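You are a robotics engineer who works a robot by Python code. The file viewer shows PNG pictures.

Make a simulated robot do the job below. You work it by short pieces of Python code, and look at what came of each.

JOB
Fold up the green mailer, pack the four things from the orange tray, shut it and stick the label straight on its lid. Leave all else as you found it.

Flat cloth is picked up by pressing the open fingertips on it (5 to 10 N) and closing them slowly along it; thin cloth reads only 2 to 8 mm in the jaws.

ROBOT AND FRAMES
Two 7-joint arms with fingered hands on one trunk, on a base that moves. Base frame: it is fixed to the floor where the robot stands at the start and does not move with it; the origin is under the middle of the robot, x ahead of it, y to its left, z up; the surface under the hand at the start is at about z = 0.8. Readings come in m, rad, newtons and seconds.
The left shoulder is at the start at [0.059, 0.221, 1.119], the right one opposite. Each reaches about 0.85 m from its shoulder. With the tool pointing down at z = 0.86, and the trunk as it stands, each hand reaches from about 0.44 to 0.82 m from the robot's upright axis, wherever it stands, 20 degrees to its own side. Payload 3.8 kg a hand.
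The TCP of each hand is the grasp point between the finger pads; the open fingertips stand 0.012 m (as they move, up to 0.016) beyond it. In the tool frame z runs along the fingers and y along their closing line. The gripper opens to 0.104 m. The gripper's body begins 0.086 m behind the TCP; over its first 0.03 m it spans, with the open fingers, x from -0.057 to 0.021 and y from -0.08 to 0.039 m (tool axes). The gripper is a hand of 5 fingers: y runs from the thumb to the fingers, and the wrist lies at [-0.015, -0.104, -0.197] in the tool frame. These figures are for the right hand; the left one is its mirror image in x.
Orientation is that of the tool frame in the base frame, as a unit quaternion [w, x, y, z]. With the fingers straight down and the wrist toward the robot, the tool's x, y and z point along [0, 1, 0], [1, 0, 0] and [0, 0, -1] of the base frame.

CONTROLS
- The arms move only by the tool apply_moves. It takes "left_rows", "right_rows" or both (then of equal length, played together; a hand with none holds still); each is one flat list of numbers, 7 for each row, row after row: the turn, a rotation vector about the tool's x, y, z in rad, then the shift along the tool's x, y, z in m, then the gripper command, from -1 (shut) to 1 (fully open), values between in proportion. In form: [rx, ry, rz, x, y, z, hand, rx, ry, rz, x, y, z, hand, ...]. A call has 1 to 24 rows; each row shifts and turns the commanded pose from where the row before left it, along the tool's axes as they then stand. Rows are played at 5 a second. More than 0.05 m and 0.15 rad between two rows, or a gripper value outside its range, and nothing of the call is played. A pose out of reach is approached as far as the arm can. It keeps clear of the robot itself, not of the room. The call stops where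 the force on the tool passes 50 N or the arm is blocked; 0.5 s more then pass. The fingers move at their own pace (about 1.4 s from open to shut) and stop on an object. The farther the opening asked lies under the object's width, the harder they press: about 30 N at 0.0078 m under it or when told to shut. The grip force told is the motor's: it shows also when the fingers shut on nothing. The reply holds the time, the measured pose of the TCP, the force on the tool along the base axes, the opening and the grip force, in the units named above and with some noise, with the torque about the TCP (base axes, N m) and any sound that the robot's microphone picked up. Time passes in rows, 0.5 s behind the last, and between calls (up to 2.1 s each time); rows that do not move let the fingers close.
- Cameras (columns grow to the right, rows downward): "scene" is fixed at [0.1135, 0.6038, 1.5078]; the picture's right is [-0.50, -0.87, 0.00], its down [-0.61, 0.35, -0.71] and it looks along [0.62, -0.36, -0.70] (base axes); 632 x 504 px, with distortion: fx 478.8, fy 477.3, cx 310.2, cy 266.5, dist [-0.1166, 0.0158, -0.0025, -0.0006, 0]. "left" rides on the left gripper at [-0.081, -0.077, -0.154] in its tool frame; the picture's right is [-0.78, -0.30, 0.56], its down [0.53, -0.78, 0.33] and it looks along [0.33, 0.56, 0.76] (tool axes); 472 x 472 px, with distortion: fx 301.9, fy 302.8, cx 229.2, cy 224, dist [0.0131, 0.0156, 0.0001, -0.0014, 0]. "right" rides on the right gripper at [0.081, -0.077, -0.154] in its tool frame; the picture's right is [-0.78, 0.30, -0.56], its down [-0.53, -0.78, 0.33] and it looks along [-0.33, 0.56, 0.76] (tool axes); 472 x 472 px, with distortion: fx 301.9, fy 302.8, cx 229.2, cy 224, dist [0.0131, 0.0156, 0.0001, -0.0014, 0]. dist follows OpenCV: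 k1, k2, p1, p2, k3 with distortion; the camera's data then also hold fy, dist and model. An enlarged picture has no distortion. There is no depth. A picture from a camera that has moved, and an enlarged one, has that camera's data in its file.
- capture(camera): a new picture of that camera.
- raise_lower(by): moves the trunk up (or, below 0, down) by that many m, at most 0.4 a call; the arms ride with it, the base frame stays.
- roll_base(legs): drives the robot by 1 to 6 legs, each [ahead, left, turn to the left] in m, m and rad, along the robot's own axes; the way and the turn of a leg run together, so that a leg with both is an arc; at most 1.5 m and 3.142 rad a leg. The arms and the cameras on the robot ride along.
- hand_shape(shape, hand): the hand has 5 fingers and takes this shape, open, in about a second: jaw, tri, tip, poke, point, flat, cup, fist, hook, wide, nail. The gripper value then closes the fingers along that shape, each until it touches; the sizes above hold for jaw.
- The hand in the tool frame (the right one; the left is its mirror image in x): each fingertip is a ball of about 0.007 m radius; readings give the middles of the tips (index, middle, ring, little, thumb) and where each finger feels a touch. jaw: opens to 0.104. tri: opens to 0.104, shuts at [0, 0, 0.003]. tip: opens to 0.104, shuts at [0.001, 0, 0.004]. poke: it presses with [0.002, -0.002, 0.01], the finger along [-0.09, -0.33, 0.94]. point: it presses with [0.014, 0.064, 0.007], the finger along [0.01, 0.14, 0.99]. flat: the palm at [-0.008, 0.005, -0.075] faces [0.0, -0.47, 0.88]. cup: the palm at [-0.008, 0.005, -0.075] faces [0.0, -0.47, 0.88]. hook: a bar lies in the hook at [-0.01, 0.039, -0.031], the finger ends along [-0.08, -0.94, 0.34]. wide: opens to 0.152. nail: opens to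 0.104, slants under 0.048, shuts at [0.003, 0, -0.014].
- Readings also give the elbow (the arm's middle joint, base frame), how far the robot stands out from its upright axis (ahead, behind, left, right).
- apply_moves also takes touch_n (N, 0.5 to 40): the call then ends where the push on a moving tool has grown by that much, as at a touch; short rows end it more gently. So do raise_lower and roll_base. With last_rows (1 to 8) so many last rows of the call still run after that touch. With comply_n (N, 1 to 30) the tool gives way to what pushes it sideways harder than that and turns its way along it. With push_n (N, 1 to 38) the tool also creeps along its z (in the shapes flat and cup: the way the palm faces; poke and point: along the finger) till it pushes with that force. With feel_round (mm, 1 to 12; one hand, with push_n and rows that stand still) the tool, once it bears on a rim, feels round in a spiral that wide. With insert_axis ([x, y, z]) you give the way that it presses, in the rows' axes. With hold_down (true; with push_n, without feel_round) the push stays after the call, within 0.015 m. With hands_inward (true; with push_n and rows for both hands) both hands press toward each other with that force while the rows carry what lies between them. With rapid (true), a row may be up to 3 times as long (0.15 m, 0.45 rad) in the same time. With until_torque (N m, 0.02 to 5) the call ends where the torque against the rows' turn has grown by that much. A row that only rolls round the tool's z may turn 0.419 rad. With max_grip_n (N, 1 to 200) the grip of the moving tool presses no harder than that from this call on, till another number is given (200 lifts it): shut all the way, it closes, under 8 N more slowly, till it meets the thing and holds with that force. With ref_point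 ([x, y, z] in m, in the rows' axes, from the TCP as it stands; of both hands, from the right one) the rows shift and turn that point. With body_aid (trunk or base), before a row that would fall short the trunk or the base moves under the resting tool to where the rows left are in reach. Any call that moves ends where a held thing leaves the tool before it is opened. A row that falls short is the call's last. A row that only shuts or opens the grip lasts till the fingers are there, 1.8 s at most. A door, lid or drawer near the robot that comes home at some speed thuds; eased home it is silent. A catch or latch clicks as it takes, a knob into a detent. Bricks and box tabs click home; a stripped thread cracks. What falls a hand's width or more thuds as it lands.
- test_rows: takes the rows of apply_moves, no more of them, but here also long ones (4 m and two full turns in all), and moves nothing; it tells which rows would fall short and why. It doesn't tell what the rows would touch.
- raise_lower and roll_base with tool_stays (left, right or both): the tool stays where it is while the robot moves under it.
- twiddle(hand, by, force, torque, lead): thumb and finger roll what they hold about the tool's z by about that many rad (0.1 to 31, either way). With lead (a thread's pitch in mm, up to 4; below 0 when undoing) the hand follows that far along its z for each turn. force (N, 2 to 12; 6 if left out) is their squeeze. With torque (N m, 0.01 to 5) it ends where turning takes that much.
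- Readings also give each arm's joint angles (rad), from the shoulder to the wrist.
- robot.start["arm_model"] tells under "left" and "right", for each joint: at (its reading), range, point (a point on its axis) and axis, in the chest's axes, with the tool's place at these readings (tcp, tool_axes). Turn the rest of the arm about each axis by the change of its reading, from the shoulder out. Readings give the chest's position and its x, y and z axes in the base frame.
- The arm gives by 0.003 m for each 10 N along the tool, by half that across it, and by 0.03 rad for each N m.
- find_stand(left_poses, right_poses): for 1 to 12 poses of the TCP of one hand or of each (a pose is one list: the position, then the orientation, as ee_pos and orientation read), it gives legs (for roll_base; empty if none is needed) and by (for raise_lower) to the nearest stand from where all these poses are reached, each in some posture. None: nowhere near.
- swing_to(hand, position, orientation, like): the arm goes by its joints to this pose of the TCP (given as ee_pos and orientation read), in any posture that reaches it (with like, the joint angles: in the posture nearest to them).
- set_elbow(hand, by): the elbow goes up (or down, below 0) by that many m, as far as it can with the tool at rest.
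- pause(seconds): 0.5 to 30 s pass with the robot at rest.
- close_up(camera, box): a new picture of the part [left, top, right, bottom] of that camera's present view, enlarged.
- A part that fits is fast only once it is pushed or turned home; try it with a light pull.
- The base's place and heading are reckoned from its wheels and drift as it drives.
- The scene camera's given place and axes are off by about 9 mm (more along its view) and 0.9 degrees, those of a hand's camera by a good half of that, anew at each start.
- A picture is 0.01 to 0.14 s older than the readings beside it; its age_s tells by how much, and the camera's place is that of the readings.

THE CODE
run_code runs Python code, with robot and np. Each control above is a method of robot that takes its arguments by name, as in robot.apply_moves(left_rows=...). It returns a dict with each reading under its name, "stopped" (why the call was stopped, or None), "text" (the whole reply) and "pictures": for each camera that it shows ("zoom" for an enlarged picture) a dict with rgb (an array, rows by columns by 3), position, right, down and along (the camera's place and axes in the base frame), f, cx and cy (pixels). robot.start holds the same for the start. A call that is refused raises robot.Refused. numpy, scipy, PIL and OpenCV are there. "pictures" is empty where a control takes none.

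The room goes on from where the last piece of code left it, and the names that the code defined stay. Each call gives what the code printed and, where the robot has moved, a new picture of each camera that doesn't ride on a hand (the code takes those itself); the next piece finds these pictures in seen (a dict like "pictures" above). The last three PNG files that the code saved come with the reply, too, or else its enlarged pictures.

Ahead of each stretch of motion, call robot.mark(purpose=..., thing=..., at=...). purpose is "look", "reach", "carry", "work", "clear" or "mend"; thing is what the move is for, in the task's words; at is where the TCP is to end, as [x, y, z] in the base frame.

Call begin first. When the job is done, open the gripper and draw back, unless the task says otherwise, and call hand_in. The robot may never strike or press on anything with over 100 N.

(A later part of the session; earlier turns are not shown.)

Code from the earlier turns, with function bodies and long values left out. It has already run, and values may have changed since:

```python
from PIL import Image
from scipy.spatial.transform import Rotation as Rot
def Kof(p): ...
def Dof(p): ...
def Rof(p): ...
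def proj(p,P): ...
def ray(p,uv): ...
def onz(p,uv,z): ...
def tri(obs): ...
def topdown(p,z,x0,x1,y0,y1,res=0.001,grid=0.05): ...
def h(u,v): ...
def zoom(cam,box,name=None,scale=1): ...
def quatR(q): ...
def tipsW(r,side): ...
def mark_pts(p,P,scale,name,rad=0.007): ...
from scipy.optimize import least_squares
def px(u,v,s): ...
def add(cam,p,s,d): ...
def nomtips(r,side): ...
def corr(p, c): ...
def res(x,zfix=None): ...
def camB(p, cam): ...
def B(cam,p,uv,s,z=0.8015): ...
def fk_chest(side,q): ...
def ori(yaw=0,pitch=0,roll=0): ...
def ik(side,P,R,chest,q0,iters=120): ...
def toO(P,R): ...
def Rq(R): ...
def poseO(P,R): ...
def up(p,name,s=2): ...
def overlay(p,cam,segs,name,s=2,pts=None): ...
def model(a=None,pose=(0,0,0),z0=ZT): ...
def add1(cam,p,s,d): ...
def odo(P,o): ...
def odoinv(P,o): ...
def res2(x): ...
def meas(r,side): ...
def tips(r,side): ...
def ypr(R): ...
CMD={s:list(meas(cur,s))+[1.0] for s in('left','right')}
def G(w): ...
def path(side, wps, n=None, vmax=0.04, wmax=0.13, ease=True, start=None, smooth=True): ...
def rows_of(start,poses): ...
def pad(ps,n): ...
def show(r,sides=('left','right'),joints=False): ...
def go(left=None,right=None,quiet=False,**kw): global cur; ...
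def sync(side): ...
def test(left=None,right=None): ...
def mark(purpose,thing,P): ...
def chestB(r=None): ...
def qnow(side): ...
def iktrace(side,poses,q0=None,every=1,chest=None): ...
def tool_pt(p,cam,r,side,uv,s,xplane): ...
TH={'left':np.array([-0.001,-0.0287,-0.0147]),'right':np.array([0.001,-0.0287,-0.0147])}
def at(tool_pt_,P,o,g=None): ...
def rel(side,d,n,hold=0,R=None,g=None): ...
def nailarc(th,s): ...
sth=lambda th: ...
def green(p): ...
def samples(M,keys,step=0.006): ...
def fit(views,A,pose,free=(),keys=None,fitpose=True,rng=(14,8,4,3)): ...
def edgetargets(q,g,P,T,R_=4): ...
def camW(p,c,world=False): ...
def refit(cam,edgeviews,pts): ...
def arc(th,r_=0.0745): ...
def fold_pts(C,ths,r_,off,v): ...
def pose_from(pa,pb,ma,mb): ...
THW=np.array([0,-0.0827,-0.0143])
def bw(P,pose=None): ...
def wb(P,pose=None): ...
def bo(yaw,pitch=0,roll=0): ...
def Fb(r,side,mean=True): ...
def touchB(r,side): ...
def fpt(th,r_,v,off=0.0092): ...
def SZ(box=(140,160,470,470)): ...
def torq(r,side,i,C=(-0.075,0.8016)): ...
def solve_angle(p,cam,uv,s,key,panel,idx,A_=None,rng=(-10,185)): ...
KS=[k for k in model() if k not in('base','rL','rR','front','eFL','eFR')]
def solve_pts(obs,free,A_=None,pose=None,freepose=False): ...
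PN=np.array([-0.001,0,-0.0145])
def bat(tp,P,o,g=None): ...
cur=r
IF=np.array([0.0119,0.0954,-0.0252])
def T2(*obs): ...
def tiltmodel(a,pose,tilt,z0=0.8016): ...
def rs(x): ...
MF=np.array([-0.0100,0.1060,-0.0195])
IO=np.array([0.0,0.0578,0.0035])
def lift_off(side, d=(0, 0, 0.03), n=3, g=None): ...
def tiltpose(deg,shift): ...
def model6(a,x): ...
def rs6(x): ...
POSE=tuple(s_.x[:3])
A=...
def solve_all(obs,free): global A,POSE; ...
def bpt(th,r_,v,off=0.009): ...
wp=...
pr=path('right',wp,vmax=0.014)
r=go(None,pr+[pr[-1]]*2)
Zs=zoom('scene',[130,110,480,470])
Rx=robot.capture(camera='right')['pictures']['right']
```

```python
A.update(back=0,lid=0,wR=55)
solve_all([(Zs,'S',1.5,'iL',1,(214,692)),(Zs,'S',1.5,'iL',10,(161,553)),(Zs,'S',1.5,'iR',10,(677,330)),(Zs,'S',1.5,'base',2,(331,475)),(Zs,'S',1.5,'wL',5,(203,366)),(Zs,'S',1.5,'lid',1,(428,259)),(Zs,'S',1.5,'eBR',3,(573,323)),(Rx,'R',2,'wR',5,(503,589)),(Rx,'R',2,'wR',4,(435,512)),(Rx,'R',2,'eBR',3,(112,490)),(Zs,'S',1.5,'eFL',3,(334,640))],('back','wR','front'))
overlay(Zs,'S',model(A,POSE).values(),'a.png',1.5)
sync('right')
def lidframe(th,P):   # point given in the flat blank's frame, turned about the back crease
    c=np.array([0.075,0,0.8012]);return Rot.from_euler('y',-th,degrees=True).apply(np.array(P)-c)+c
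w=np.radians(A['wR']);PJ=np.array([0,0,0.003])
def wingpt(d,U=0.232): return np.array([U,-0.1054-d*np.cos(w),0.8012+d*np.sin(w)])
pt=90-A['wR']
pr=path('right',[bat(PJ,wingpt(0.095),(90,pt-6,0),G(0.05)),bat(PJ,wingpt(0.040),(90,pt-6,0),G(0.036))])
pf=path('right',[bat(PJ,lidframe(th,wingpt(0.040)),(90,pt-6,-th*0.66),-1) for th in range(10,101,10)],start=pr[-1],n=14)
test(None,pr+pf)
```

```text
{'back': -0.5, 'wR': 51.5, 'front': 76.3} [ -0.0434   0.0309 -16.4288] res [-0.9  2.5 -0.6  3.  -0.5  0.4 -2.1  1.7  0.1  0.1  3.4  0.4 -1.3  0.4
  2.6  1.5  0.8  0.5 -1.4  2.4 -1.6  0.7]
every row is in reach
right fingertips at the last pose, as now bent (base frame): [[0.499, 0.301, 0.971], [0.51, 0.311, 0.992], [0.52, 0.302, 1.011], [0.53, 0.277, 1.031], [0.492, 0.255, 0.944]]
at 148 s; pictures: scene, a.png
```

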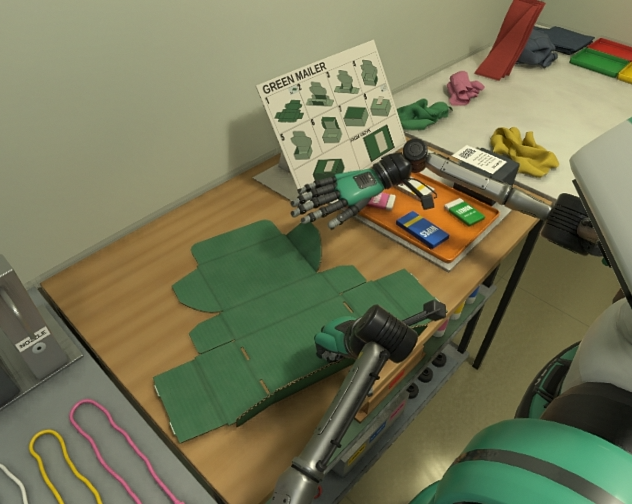

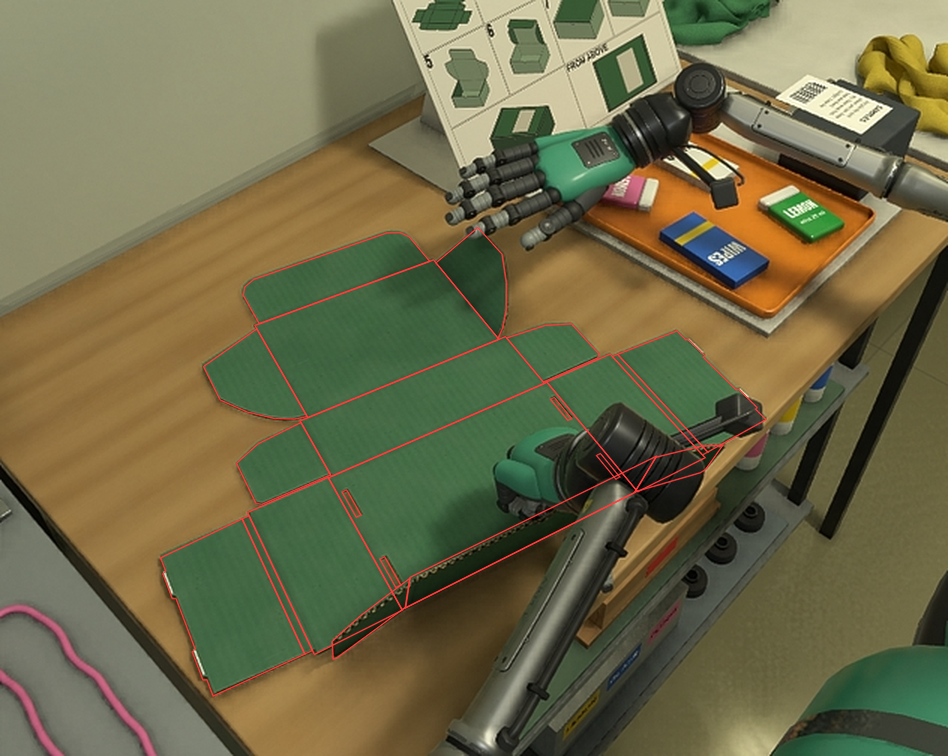

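```python
import inspect
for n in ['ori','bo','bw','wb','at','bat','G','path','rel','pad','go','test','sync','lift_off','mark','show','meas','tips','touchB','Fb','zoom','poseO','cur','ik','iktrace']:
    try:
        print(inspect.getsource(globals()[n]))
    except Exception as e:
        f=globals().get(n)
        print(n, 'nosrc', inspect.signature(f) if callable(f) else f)
print(TH,PN,IO,IF,MF,THW,PJ)
ps=zoom('scene',(140,160,470,470),'a.png',1.5)
pR=robot.capture(camera='right')['pictures']['right'];Image.fromarray(pR['rgb']).resize((944,944)).save('b.png')
pS=robot.capture(camera='scene')['pictures']['scene'];Image.fromarray(pS['rgb']).resize((1264,1008)).save('c.png')
```

```text
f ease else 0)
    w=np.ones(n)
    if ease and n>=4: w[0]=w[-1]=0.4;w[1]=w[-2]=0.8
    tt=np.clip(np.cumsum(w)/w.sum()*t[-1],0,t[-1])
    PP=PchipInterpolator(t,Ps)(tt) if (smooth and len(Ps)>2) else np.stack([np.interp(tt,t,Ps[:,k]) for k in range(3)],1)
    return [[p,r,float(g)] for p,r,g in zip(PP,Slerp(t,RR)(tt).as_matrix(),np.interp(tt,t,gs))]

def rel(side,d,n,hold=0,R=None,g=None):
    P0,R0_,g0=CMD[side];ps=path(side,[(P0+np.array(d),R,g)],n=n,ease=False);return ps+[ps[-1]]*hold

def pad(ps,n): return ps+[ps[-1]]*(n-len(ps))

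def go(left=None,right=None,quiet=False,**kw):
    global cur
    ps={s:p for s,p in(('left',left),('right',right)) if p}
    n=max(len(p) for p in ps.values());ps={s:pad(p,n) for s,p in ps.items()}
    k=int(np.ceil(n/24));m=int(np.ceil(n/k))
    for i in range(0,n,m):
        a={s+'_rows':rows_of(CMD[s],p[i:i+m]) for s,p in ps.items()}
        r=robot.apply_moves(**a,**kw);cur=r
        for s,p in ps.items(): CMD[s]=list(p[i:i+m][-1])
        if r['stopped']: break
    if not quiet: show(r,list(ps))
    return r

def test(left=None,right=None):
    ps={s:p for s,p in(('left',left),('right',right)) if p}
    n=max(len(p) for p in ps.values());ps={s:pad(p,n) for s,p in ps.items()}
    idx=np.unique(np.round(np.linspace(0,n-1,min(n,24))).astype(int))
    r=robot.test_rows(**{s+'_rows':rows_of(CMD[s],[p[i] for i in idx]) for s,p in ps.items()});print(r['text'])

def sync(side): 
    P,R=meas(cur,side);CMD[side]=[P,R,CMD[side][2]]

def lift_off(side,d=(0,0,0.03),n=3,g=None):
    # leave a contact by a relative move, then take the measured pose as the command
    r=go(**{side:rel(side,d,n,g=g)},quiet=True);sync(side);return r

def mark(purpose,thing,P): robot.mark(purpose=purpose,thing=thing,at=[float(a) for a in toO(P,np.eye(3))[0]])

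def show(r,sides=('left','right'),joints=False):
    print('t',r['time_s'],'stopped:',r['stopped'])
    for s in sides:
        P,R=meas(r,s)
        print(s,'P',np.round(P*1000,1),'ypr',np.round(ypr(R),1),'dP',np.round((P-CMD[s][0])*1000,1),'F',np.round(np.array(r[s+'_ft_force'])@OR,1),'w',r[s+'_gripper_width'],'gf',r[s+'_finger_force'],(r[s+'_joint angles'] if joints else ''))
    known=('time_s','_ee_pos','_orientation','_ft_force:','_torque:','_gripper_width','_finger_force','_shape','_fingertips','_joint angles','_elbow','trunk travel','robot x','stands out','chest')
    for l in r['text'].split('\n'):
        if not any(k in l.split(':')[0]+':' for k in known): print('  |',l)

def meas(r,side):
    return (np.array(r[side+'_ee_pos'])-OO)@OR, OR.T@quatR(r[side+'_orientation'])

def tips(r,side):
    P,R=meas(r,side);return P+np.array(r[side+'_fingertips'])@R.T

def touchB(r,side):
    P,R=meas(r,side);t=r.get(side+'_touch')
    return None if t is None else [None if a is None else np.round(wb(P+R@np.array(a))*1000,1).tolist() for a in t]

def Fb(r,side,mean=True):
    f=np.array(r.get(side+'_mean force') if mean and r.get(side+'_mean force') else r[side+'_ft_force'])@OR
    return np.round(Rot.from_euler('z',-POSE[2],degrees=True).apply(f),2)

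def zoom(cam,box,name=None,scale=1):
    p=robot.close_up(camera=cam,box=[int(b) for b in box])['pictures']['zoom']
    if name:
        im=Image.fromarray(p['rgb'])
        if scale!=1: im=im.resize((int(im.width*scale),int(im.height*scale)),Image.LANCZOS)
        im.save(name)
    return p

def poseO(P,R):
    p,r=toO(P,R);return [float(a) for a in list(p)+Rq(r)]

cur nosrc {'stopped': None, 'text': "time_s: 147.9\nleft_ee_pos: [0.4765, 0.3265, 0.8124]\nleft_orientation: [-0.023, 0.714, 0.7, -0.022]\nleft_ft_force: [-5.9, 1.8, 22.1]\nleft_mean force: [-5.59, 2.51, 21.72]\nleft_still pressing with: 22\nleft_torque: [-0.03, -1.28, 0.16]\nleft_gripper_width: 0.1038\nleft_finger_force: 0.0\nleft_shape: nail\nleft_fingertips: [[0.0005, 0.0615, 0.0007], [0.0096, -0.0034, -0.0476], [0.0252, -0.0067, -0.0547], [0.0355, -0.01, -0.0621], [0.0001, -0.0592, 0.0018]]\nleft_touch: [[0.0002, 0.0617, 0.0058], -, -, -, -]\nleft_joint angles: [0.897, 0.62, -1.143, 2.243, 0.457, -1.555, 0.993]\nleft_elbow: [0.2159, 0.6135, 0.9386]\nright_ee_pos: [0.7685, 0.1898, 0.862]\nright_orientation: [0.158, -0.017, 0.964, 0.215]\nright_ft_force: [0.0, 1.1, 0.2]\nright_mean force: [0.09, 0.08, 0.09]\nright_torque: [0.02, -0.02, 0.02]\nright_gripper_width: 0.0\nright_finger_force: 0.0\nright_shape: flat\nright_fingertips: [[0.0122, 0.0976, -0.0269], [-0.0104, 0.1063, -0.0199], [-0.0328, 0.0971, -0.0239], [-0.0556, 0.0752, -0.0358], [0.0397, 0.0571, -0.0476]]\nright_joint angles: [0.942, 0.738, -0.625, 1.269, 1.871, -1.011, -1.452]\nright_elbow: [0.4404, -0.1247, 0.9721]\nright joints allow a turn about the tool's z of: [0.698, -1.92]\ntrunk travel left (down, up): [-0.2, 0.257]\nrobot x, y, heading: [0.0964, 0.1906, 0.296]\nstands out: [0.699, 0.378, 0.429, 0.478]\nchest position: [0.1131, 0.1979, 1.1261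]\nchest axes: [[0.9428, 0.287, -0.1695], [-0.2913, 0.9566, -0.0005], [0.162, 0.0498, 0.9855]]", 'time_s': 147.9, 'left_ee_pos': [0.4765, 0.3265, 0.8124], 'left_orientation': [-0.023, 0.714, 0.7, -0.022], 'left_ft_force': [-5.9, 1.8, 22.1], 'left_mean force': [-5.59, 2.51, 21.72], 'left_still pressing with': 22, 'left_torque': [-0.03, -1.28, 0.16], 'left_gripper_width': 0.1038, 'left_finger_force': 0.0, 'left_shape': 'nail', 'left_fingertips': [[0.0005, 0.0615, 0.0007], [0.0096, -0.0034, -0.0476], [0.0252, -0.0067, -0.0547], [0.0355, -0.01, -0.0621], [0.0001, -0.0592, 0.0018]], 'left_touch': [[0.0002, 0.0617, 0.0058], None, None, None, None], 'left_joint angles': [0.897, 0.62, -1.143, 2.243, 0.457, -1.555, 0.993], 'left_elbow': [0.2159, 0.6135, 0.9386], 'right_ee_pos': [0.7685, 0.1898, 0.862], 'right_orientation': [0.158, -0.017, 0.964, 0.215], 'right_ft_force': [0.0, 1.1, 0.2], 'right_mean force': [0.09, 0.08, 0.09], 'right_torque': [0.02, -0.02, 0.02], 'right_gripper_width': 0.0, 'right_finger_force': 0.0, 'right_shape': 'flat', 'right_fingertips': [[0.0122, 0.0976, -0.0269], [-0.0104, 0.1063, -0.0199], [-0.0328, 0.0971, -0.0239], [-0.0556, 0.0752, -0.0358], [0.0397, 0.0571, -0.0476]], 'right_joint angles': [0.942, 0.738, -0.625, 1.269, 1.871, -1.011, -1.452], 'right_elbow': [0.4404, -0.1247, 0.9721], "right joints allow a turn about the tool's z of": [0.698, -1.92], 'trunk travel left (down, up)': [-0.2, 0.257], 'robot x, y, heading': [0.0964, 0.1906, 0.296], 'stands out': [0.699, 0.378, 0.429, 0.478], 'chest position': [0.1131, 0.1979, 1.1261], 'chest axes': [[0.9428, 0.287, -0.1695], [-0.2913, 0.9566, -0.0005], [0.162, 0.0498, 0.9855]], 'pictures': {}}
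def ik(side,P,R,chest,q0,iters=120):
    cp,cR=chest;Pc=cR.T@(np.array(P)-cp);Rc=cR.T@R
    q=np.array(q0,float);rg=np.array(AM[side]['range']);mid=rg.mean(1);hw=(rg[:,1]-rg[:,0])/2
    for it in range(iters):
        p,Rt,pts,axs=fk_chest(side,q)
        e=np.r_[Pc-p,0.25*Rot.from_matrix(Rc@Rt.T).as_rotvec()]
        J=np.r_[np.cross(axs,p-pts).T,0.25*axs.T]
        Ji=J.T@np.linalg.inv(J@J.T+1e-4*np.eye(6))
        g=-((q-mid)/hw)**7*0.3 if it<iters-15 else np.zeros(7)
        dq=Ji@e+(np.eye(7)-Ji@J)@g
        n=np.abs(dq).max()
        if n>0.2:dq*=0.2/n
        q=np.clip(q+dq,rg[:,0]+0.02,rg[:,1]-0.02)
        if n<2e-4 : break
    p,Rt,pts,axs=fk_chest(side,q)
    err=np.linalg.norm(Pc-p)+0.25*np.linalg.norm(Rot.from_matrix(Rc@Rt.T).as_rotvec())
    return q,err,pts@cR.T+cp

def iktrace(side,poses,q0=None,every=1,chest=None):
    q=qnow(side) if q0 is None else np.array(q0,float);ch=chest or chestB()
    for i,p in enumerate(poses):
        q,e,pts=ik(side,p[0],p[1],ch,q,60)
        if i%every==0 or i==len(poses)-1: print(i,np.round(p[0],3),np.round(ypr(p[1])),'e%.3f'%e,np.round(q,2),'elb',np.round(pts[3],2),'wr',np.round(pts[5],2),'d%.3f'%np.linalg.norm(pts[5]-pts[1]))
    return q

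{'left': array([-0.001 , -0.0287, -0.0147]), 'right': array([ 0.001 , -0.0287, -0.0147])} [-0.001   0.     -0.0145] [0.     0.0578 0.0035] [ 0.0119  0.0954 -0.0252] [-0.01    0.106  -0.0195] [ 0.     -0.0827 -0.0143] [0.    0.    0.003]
at 148 s; pictures: a.png, b.png, c.png
```

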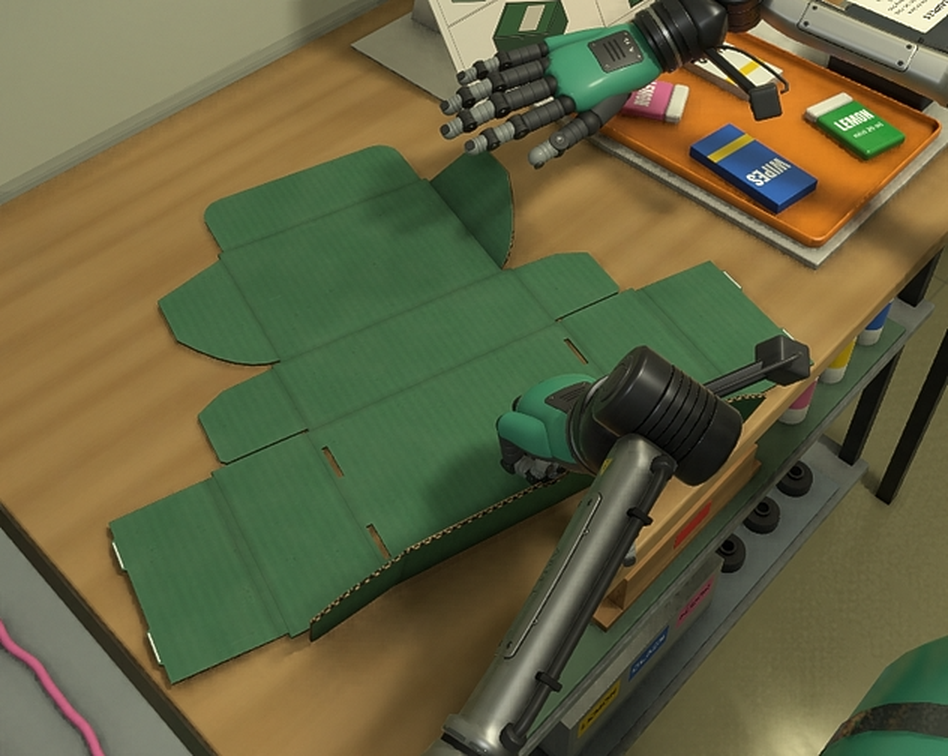

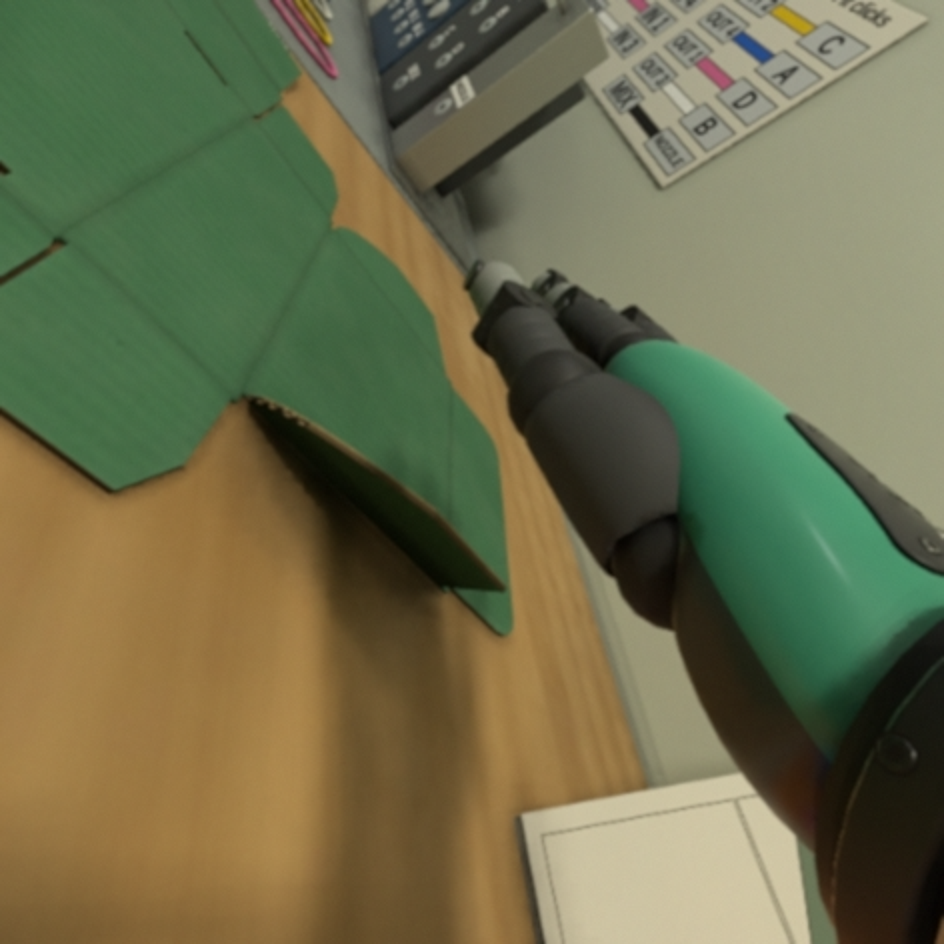

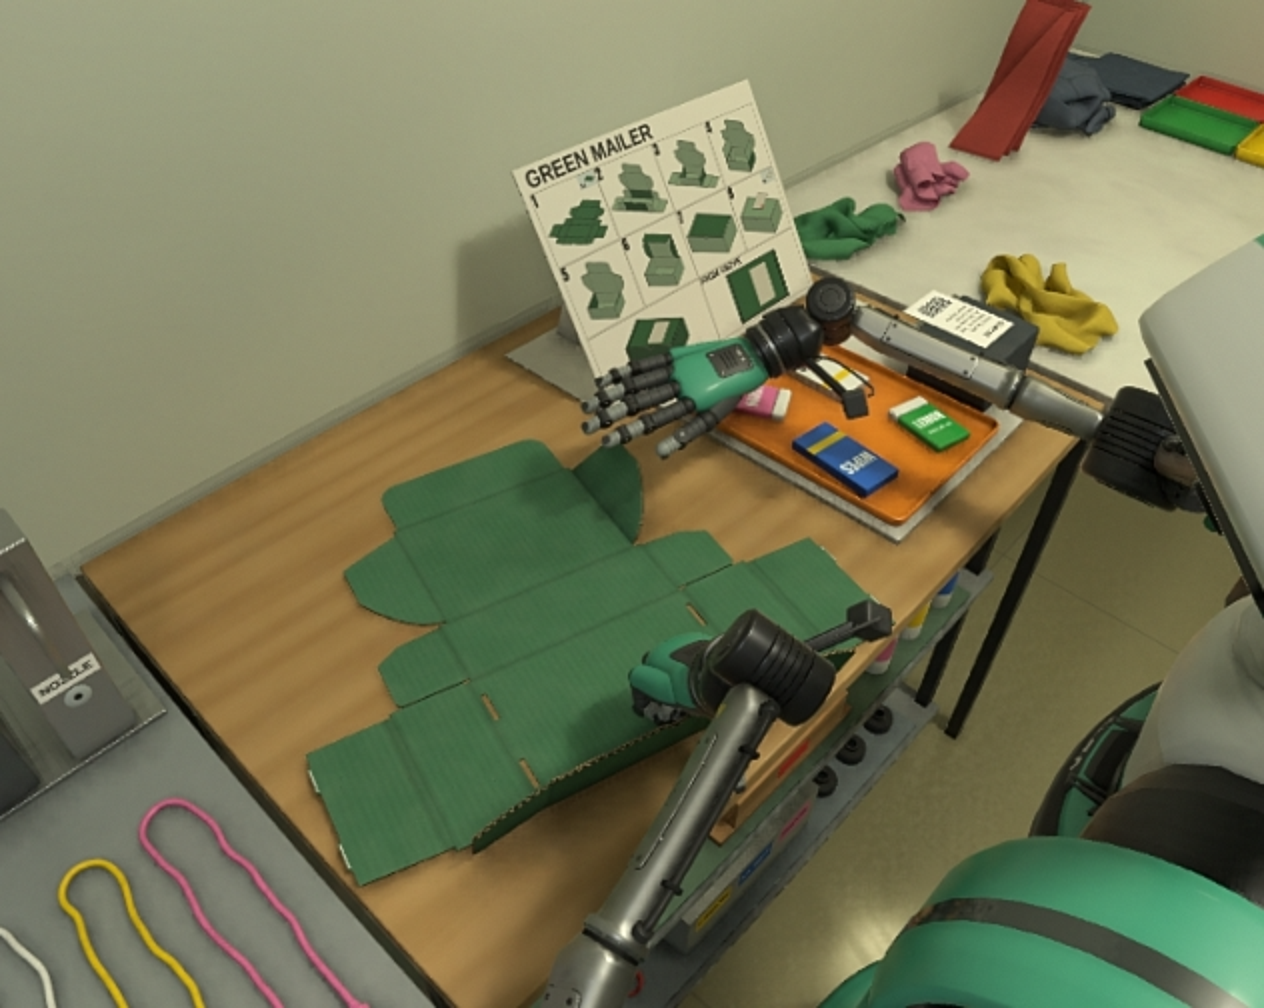

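```python
print('w',np.degrees(w),'pt',pt if 'pt' in globals() else None)
print(len(pr),len(pf))
for p in pr[::3]+[pr[-1]]: print(np.round(wb(p[0])*1000),np.round(ypr(p[1])),round(p[2],2))
print()
for p in pf[::3]+[pf[-1]]: print(np.round(wb(p[0])*1000),np.round(ypr(p[1])),round(p[2],2))
pc=zoom('scene',(250,35,420,200),'a.png',2)
```

```text
w 51.487823090344605 pt 38.512176909655395
7 14
[ 214. -173.  866.] [ 71.  26. -16.] 0.89
[ 228. -168.  878.] [73. 31. -3.] 0.14
[ 232. -132.  835.] [74. 33.  0.] -0.31
[ 232. -132.  835.] [74. 33.  0.] -0.31

[ 232. -132.  836.] [74. 33. -1.] -0.41
[ 220. -132.  870.] [74. 33. -9.] -1.0
[ 170. -132.  932.] [ 74.  33. -28.] -1.0
[  97. -132.  961.] [ 74.  33. -46.] -1.0
[  25. -132.  955.] [ 74.  33. -64.] -1.0
[  15. -132.  951.] [ 74.  33. -66.] -1.0
at 148 s; pictures: a.png
```

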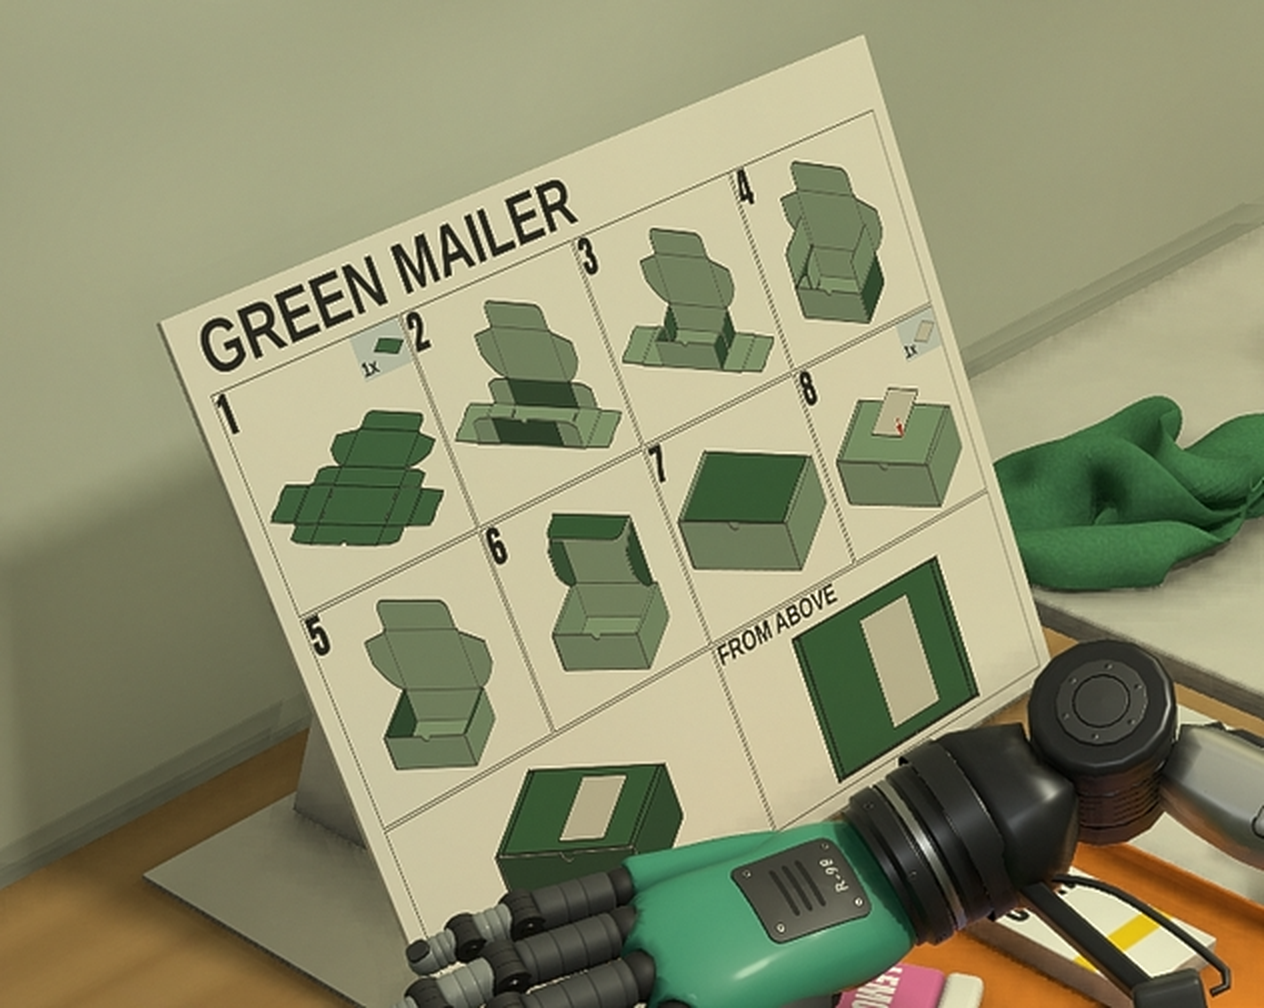

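```python
goal=bat(PJ,wingpt(0.040),(90,pt-6,0),G(0.036))
mark('reach','green mailer: lid (by its right wing)',goal[0])
cur=robot.hand_shape(shape='jaw',hand='right');CMD['right'][2]=1.0
show(cur)
pr=path('right',[bat(PJ,wingpt(0.095),(90,pt-6,0),G(0.05)),goal])
r=go(right=pr)
print(np.round([wb(t)*1000 for t in tips(r,'right')]), touchB(r,'right'))
pR=robot.capture(camera='right')['pictures']['right'];overlay(pR,'R',model(A,POSE).values(),'b.png',2,pts=tips(r,'right'))
ps=zoom('scene',(140,160,470,470),'a.png',1.5)
```

```text
t 148.8 stopped: None
left P [-129.8   19.9  812.5] ypr [-17.7  -3.6   0. ] dP [-1.  -0.1 -9. ] F [-5.2  3.6 21.7] w 0.1038 gf 0.1 
right P [ 110.4 -195.1  861.9] ypr [ 71.2  25.5 -18.2] dP [-0.2  0.1 -0.1] F [ 0.8 -0.4 -0.8] w 0.0996 gf 0.1 
  | left_still pressing with: 22
  | left_touch: [[-0.0009, 0.0625, 0.0047], -, -, -, -]
t 150.7 stopped: None
right P [ 143.9 -160.2  835.8] ypr [73.4 32.5  0.2] dP [2.1 1.  0.8] F [-1.3 -0.   0.7] w 0.0381 gf 5.6 
  | left_still pressing with: 22
  | left_touch: [[-0.0006, 0.0616, 0.0052], -, -, -, -]
  | right joints allow a turn about the tool's z of: [0.873, 0.0]
[[ 228. -107.  846.]
 [ 245. -107.  846.]
 [ 261. -109.  849.]
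 [ 277. -113.  860.]
 [ 234. -151.  821.]] None
at 151 s; pictures: scene, b.png, a.png
```

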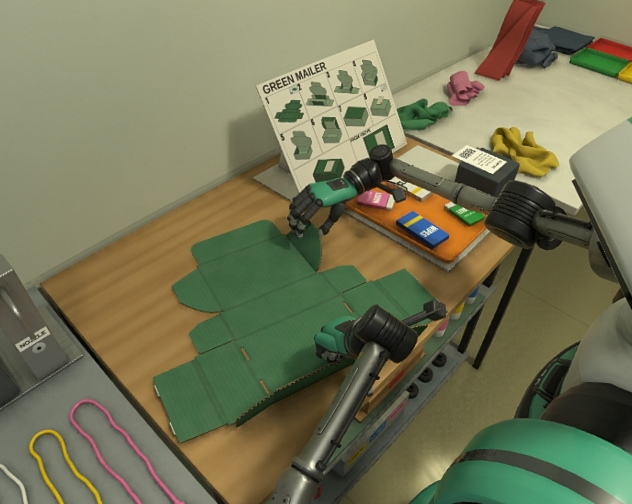

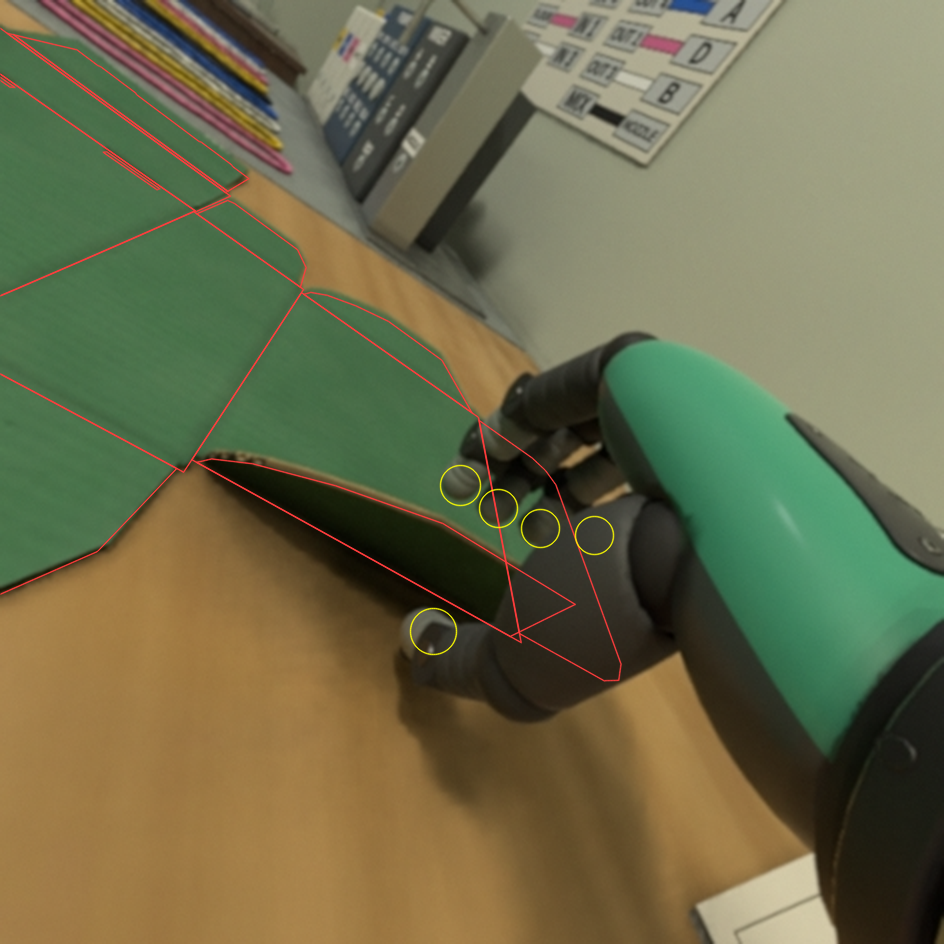

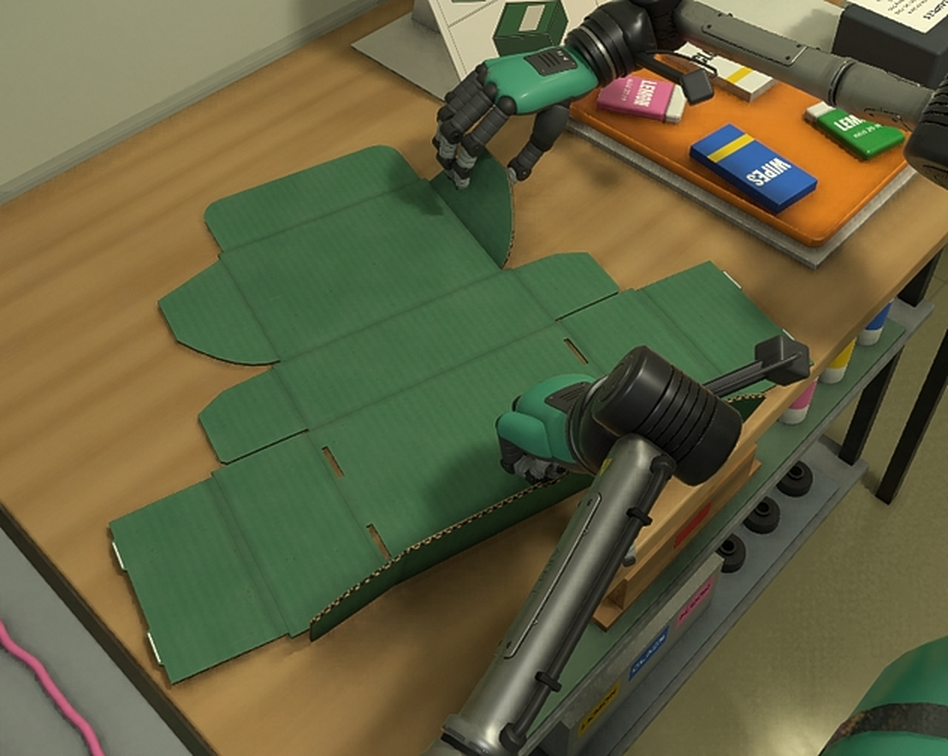

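```python
def arcp(th): return bat(PJ,lidframe(th,wingpt(0.040)),(90,pt-6,-th*0.66),-1)
mark('work','green mailer: back wall',arcp(100)[0])
r=go(right=[[CMD['right'][0],CMD['right'][1],-1]],max_grip_n=25)
print(touchB(r,'right'))
pf=path('right',[arcp(t) for t in (8,16,24,32,40,48)],vmax=0.025)
r=go(right=pf+[pf[-1]]);show(r,['left'])
print(touchB(r,'right'),Fb(r,'right'))
A2=dict(A,back=48)
pR=robot.capture(camera='right')['pictures']['right'];overlay(pR,'R',model(A2,POSE).values(),'b.png',2,pts=tips(r,'right'))
ps=zoom('scene',(140,130,470,470));overlay(ps,'S',model(A2,POSE).values(),'a.png',1.7)
```

```text
t 152.6 stopped: None
right P [ 143.6 -160.   835.6] ypr [73.3 32.4 -0.1] dP [1.8 1.2 0.6] F [-2.  -0.7  1.4] w 0.0 gf 24.8 
  | left_mean force: [-5.27, 3.02, 21.7]
  | left_still pressing with: 22
  | left_touch: [[-0.0013, 0.0618, 0.0049], -, -, -, -]
  | right_mean force: [0.03, -0.05, 0.2]
  | right_touch: [[0.0034, -0.0018, 0.0047], [-0.0107, -0.0025, 0.0043], [-0.0279, -0.0017, 0.0029], -, [-0.0001, -0.0061, 0.0016]]
  | right joints allow a turn about the tool's z of: [0.873, 0.0]
[[230.0, -129.2, 830.7], [244.1, -130.1, 830.7], [261.3, -130.3, 832.3], None, [233.5, -134.6, 831.0]]
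t 155.0 stopped: None
right P [  72.4 -137.8  942. ] ypr [ 74.   32.1 -32.7] dP [4.  1.7 1. ] F [ 4.2  0.1 -0.8] w 0.0 gf 25.1 
  | left_still pressing with: 22
  | left_touch: [[-0.0008, 0.062, 0.0046], -, -, -, -]
  | right_touch: [[0.0055, -0.0037, 0.0034], [-0.0118, -0.0025, 0.0019], [-0.0287, -0.0008, -0.0004], -, [-0.0013, -0.0065, 0.003]]
  | right joints allow a turn about the tool's z of: [0.524, -2.443]
t 155.0 stopped: None
left P [-128.8   19.   810.8] ypr [-18.1  -3.7  -0. ] dP [ -0.   -0.9 -10.7] F [-3.5 -0.2 21.6] w 0.1038 gf 0.2 
  | left_still pressing with: 22
  | left_touch: [[-0.0008, 0.062, 0.0046], -, -, -, -]
  | right_touch: [[0.0055, -0.0037, 0.0034], [-0.0118, -0.0025, 0.0019], [-0.0287, -0.0008, -0.0004], -, [-0.0013, -0.0065, 0.003]]
  | right joints allow a turn about the tool's z of: [0.524, -2.443]
[[156.8, -130.5, 935.0], [170.4, -130.2, 945.9], [183.0, -129.9, 957.4], None, [163.2, -133.0, 937.7]] [ 4.01  1.28 -0.8 ]
at 155 s; pictures: scene, b.png, a.png
```

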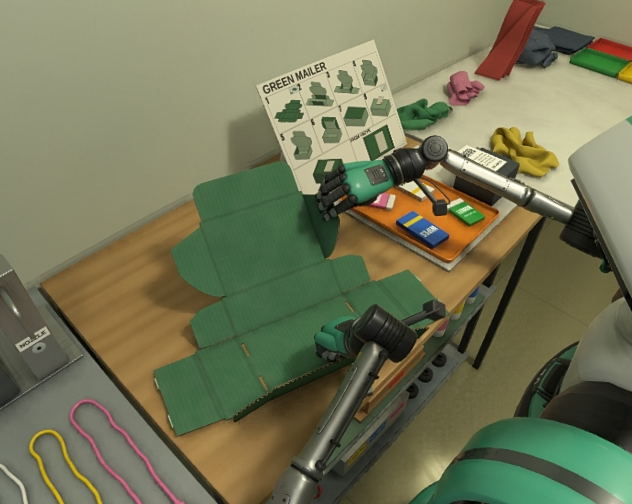

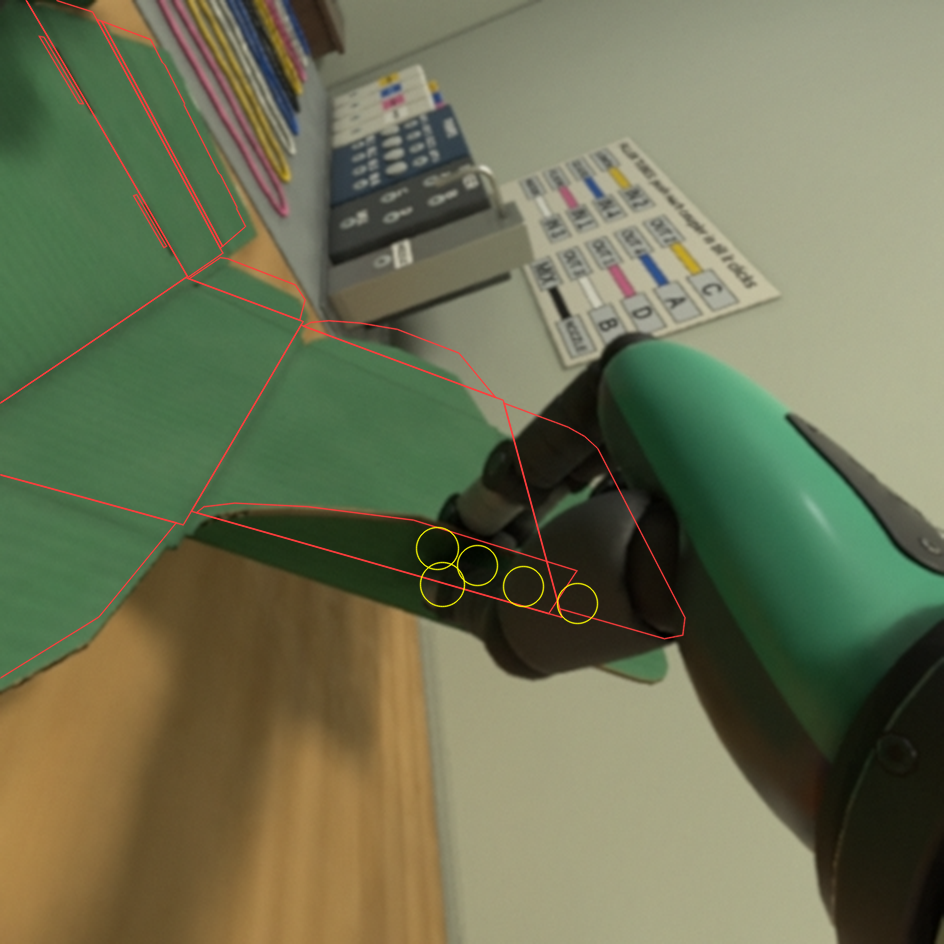

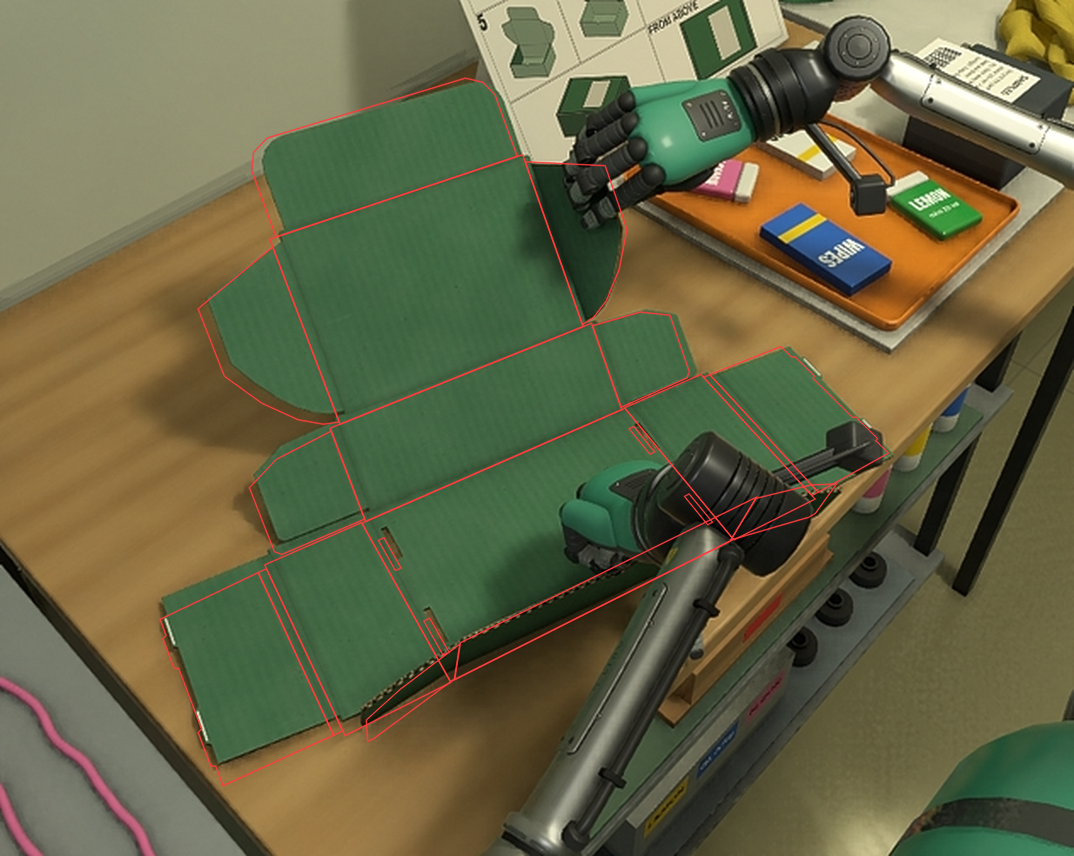

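```python
print(KS)
pS=zoom('scene',(130,130,480,470))
A2,P2=fit([(pS,'S')],dict(A,back=48),POSE,keys=['sL','iL','sR','iR','slotLf','slotLn','slotRf'])
A2,P2=fit([(pS,'S')],A2,P2,free=('back','lid'),keys=['sL','iL','sR','iR','slotLf','slotLn','slotRf','eBL','eBR','wL','tuck'])
overlay(pS,'S',model(A2,P2).values(),'a.png',1.7)
Pm,Rm=meas(cur,'right');print(wb(Pm+Rm@PJ,P2))
POSE0=POSE;POSE=P2;A=A2
n0=np.array([0,np.sin(w),np.cos(w)])
def Rz_(): return Rot.from_euler('z',POSE[2],degrees=True).as_matrix()
def arcq(th,phi,P0):
    R=Rz_()@Rot.from_euler('y',-th,degrees=True).as_matrix()@Rot.from_rotvec(n0*np.radians(phi)).as_matrix()@ori(90,pt-6,0)
    return at(PJ,bw(lidframe(th,P0)),R,-1)
P0=lidframe(-48,wb(Pm+Rm@PJ));print(P0,wingpt(0.04))
for phiE in (30,50,70):
    ps=[arcq(t,np.interp(t,[48,90,140],[12,12+(phiE-12)*0.3,phiE]),P0) for t in (48,60,75,90,105,120,130,140)]
    print(phiE);iktrace('right',ps)
    print([np.round(p[0]+p[1]@np.array([0.081,-0.077,-0.154]),3).tolist() for p in ps[-3:]])
```

```text
['back', 'lid', 'tuck', 'wL', 'eBL', 'sL', 'iL', 'slotLf', 'slotLn', 'wR', 'eBR', 'sR', 'iR', 'slotRf', 'slotRn']
pose [-40.   26.1] -18.39 {} n [94] med 0.45
pose [-40.2  26.1] -18.41 {'back': np.float64(34.7), 'lid': np.float64(12.1)} n [176] med 0.49
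[ 0.15985393 -0.11834778  0.93986136]
[ 0.23482384 -0.11834778  0.8309238 ] [ 0.232      -0.13030724  0.83249903]
30
0 [ 0.072 -0.138  0.942] [ 81.  26. -38.] e0.000 [ 0.8   0.75 -0.44  1.67  1.72 -0.99 -1.52] elb [-0.32 -0.41  0.96] wr [-0.02 -0.31  1.05] d0.461
1 [ 0.043 -0.128  0.956] [ 84.  22. -49.] e0.000 [ 0.66  0.8  -0.36  1.9   1.6  -0.91 -1.54] elb [-0.35 -0.42  0.95] wr [-0.07 -0.29  1.06] d0.411
2 [ 0.003 -0.115  0.965] [ 92.  14. -61.] e0.000 [ 0.48  0.89 -0.31  2.15  1.45 -0.76 -1.57] elb [-0.39 -0.44  0.95] wr [-0.13 -0.27  1.06] d0.349
3 [-0.037 -0.101  0.962] [110.  -6. -73.] e0.000 [ 0.28  1.   -0.29  2.35  1.21 -0.55 -1.57] elb [-0.43 -0.46  0.96] wr [-0.19 -0.25  1.04] d0.295
4 [-0.076 -0.088  0.948] [154. -51. -77.] e0.001 [ 0.06  1.02 -0.28  2.49  0.81 -0.44 -1.5 ] elb [-0.46 -0.47  0.96] wr [-0.24 -0.23  1.01] d0.256
5 [-0.11  -0.077  0.925] [-166.  -94.  -72.] e0.046 [-0.18  0.94 -0.32  2.49  0.36 -0.34 -1.53] elb [-0.51 -0.45  0.94] wr [-0.28 -0.21  0.95] d0.256
6 [-0.128 -0.071  0.904] [-153. -109.  -66.] e0.023 [-0.3   0.86 -0.37  2.49  0.04 -0.24 -1.54] elb [-0.54 -0.44  0.93] wr [-0.31 -0.2   0.92] d0.256
7 [-0.144 -0.066  0.88 ] [-145. -119.  -59.] e0.000 [-0.41  0.74 -0.41  2.44 -0.25 -0.1  -1.55] elb [-0.57 -0.41  0.92] wr [-0.33 -0.18  0.89] d0.270
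[[-0.242, -0.201, 0.868], [-0.256, -0.197, 0.84], [-0.264, -0.194, 0.808]]
50
0 [ 0.072 -0.138  0.942] [ 81.  26. -38.] e0.000 [ 0.8   0.75 -0.44  1.67  1.72 -0.99 -1.52] elb [-0.32 -0.41  0.96] wr [-0.02 -0.31  1.05] d0.461
1 [ 0.043 -0.128  0.956] [ 86.  21. -47.] e0.000 [ 0.68  0.8  -0.37  1.88  1.61 -0.94 -1.52] elb [-0.34 -0.42  0.95] wr [-0.07 -0.29  1.07] d0.415
2 [ 0.003 -0.115  0.965] [ 94.  12. -58.] e0.000 [ 0.55  0.89 -0.34  2.12  1.47 -0.83 -1.52] elb [-0.38 -0.44  0.95] wr [-0.12 -0.27  1.07] d0.355
3 [-0.037 -0.101  0.962] [110.  -6. -67.] e0.000 [ 0.39  1.   -0.33  2.34  1.23 -0.68 -1.47] elb [-0.41 -0.46  0.96] wr [-0.18 -0.24  1.06] d0.298
4 [-0.076 -0.088  0.949] [134. -32. -68.] e0.012 [ 0.26  1.03 -0.35  2.49  0.86 -0.68 -1.33] elb [-0.43 -0.47  0.96] wr [-0.23 -0.22  1.04] d0.256
5 [-0.11  -0.077  0.925] [155. -58. -67.] e0.107 [ 0.06  0.99 -0.41  2.49  0.41 -0.72 -1.27] elb [-0.46 -0.46  0.95] wr [-0.26 -0.21  0.99] d0.256
6 [-0.128 -0.07   0.905] [166. -72. -64.] e0.126 [-0.06  0.93 -0.5   2.49  0.07 -0.73 -1.26] elb [-0.49 -0.45  0.93] wr [-0.29 -0.19  0.95] d0.256
7 [-0.144 -0.065  0.881] [174. -83. -61.] e0.092 [-0.15  0.84 -0.63  2.49 -0.27 -0.71 -1.25] elb [-0.52 -0.43  0.91] wr [-0.32 -0.16  0.92] d0.256
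[[-0.26, -0.192, 0.91], [-0.281, -0.182, 0.886], [-0.299, -0.172, 0.857]]
70
0 [ 0.072 -0.138  0.942] [ 81.  26. -38.] e0.000 [ 0.8   0.75 -0.44  1.67  1.72 -0.99 -1.52] elb [-0.32 -0.41  0.96] wr [-0.02 -0.31  1.05] d0.461
1 [ 0.043 -0.128  0.956] [ 87.  20. -46.] e0.000 [ 0.71  0.79 -0.38  1.86  1.62 -0.97 -1.5 ] elb [-0.34 -0.42  0.95] wr [-0.06 -0.29  1.07] d0.419
2 [ 0.003 -0.115  0.965] [ 96.  10. -54.] e0.000 [ 0.61  0.89 -0.37  2.1   1.48 -0.9  -1.47] elb [-0.36 -0.44  0.96] wr [-0.11 -0.27  1.08] d0.362
3 [-0.037 -0.101  0.962] [110.  -6. -61.] e0.000 [ 0.51  1.   -0.38  2.32  1.26 -0.81 -1.39] elb [-0.39 -0.46  0.97] wr [-0.17 -0.24  1.08] d0.305
4 [-0.075 -0.088  0.949] [125. -24. -59.] e0.000 [ 0.51  1.02 -0.47  2.48  0.97 -0.9  -1.2 ] elb [-0.39 -0.46  0.97] wr [-0.22 -0.2   1.08] d0.259
5 [-0.109 -0.077  0.926] [135. -40. -56.] e0.086 [ 0.49  0.99 -0.63  2.49  0.6  -1.06 -1.06] elb [-0.39 -0.46  0.96] wr [-0.23 -0.18  1.04] d0.256
6 [-0.128 -0.07   0.906] [139. -48. -54.] e0.118 [ 0.48  0.93 -0.79  2.49  0.32 -1.19 -0.99] elb [-0.39 -0.44  0.94] wr [-0.25 -0.15  1.01] d0.256
7 [-0.143 -0.065  0.882] [142. -56. -52.] e0.105 [ 0.44  0.83 -0.96  2.49  0.03 -1.31 -0.98] elb [-0.4  -0.42  0.92] wr [-0.28 -0.12  0.98] d0.256
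[[-0.267, -0.179, 0.953], [-0.292, -0.162, 0.935], [-0.314, -0.144, 0.912]]
at 155 s; pictures: a.png
```

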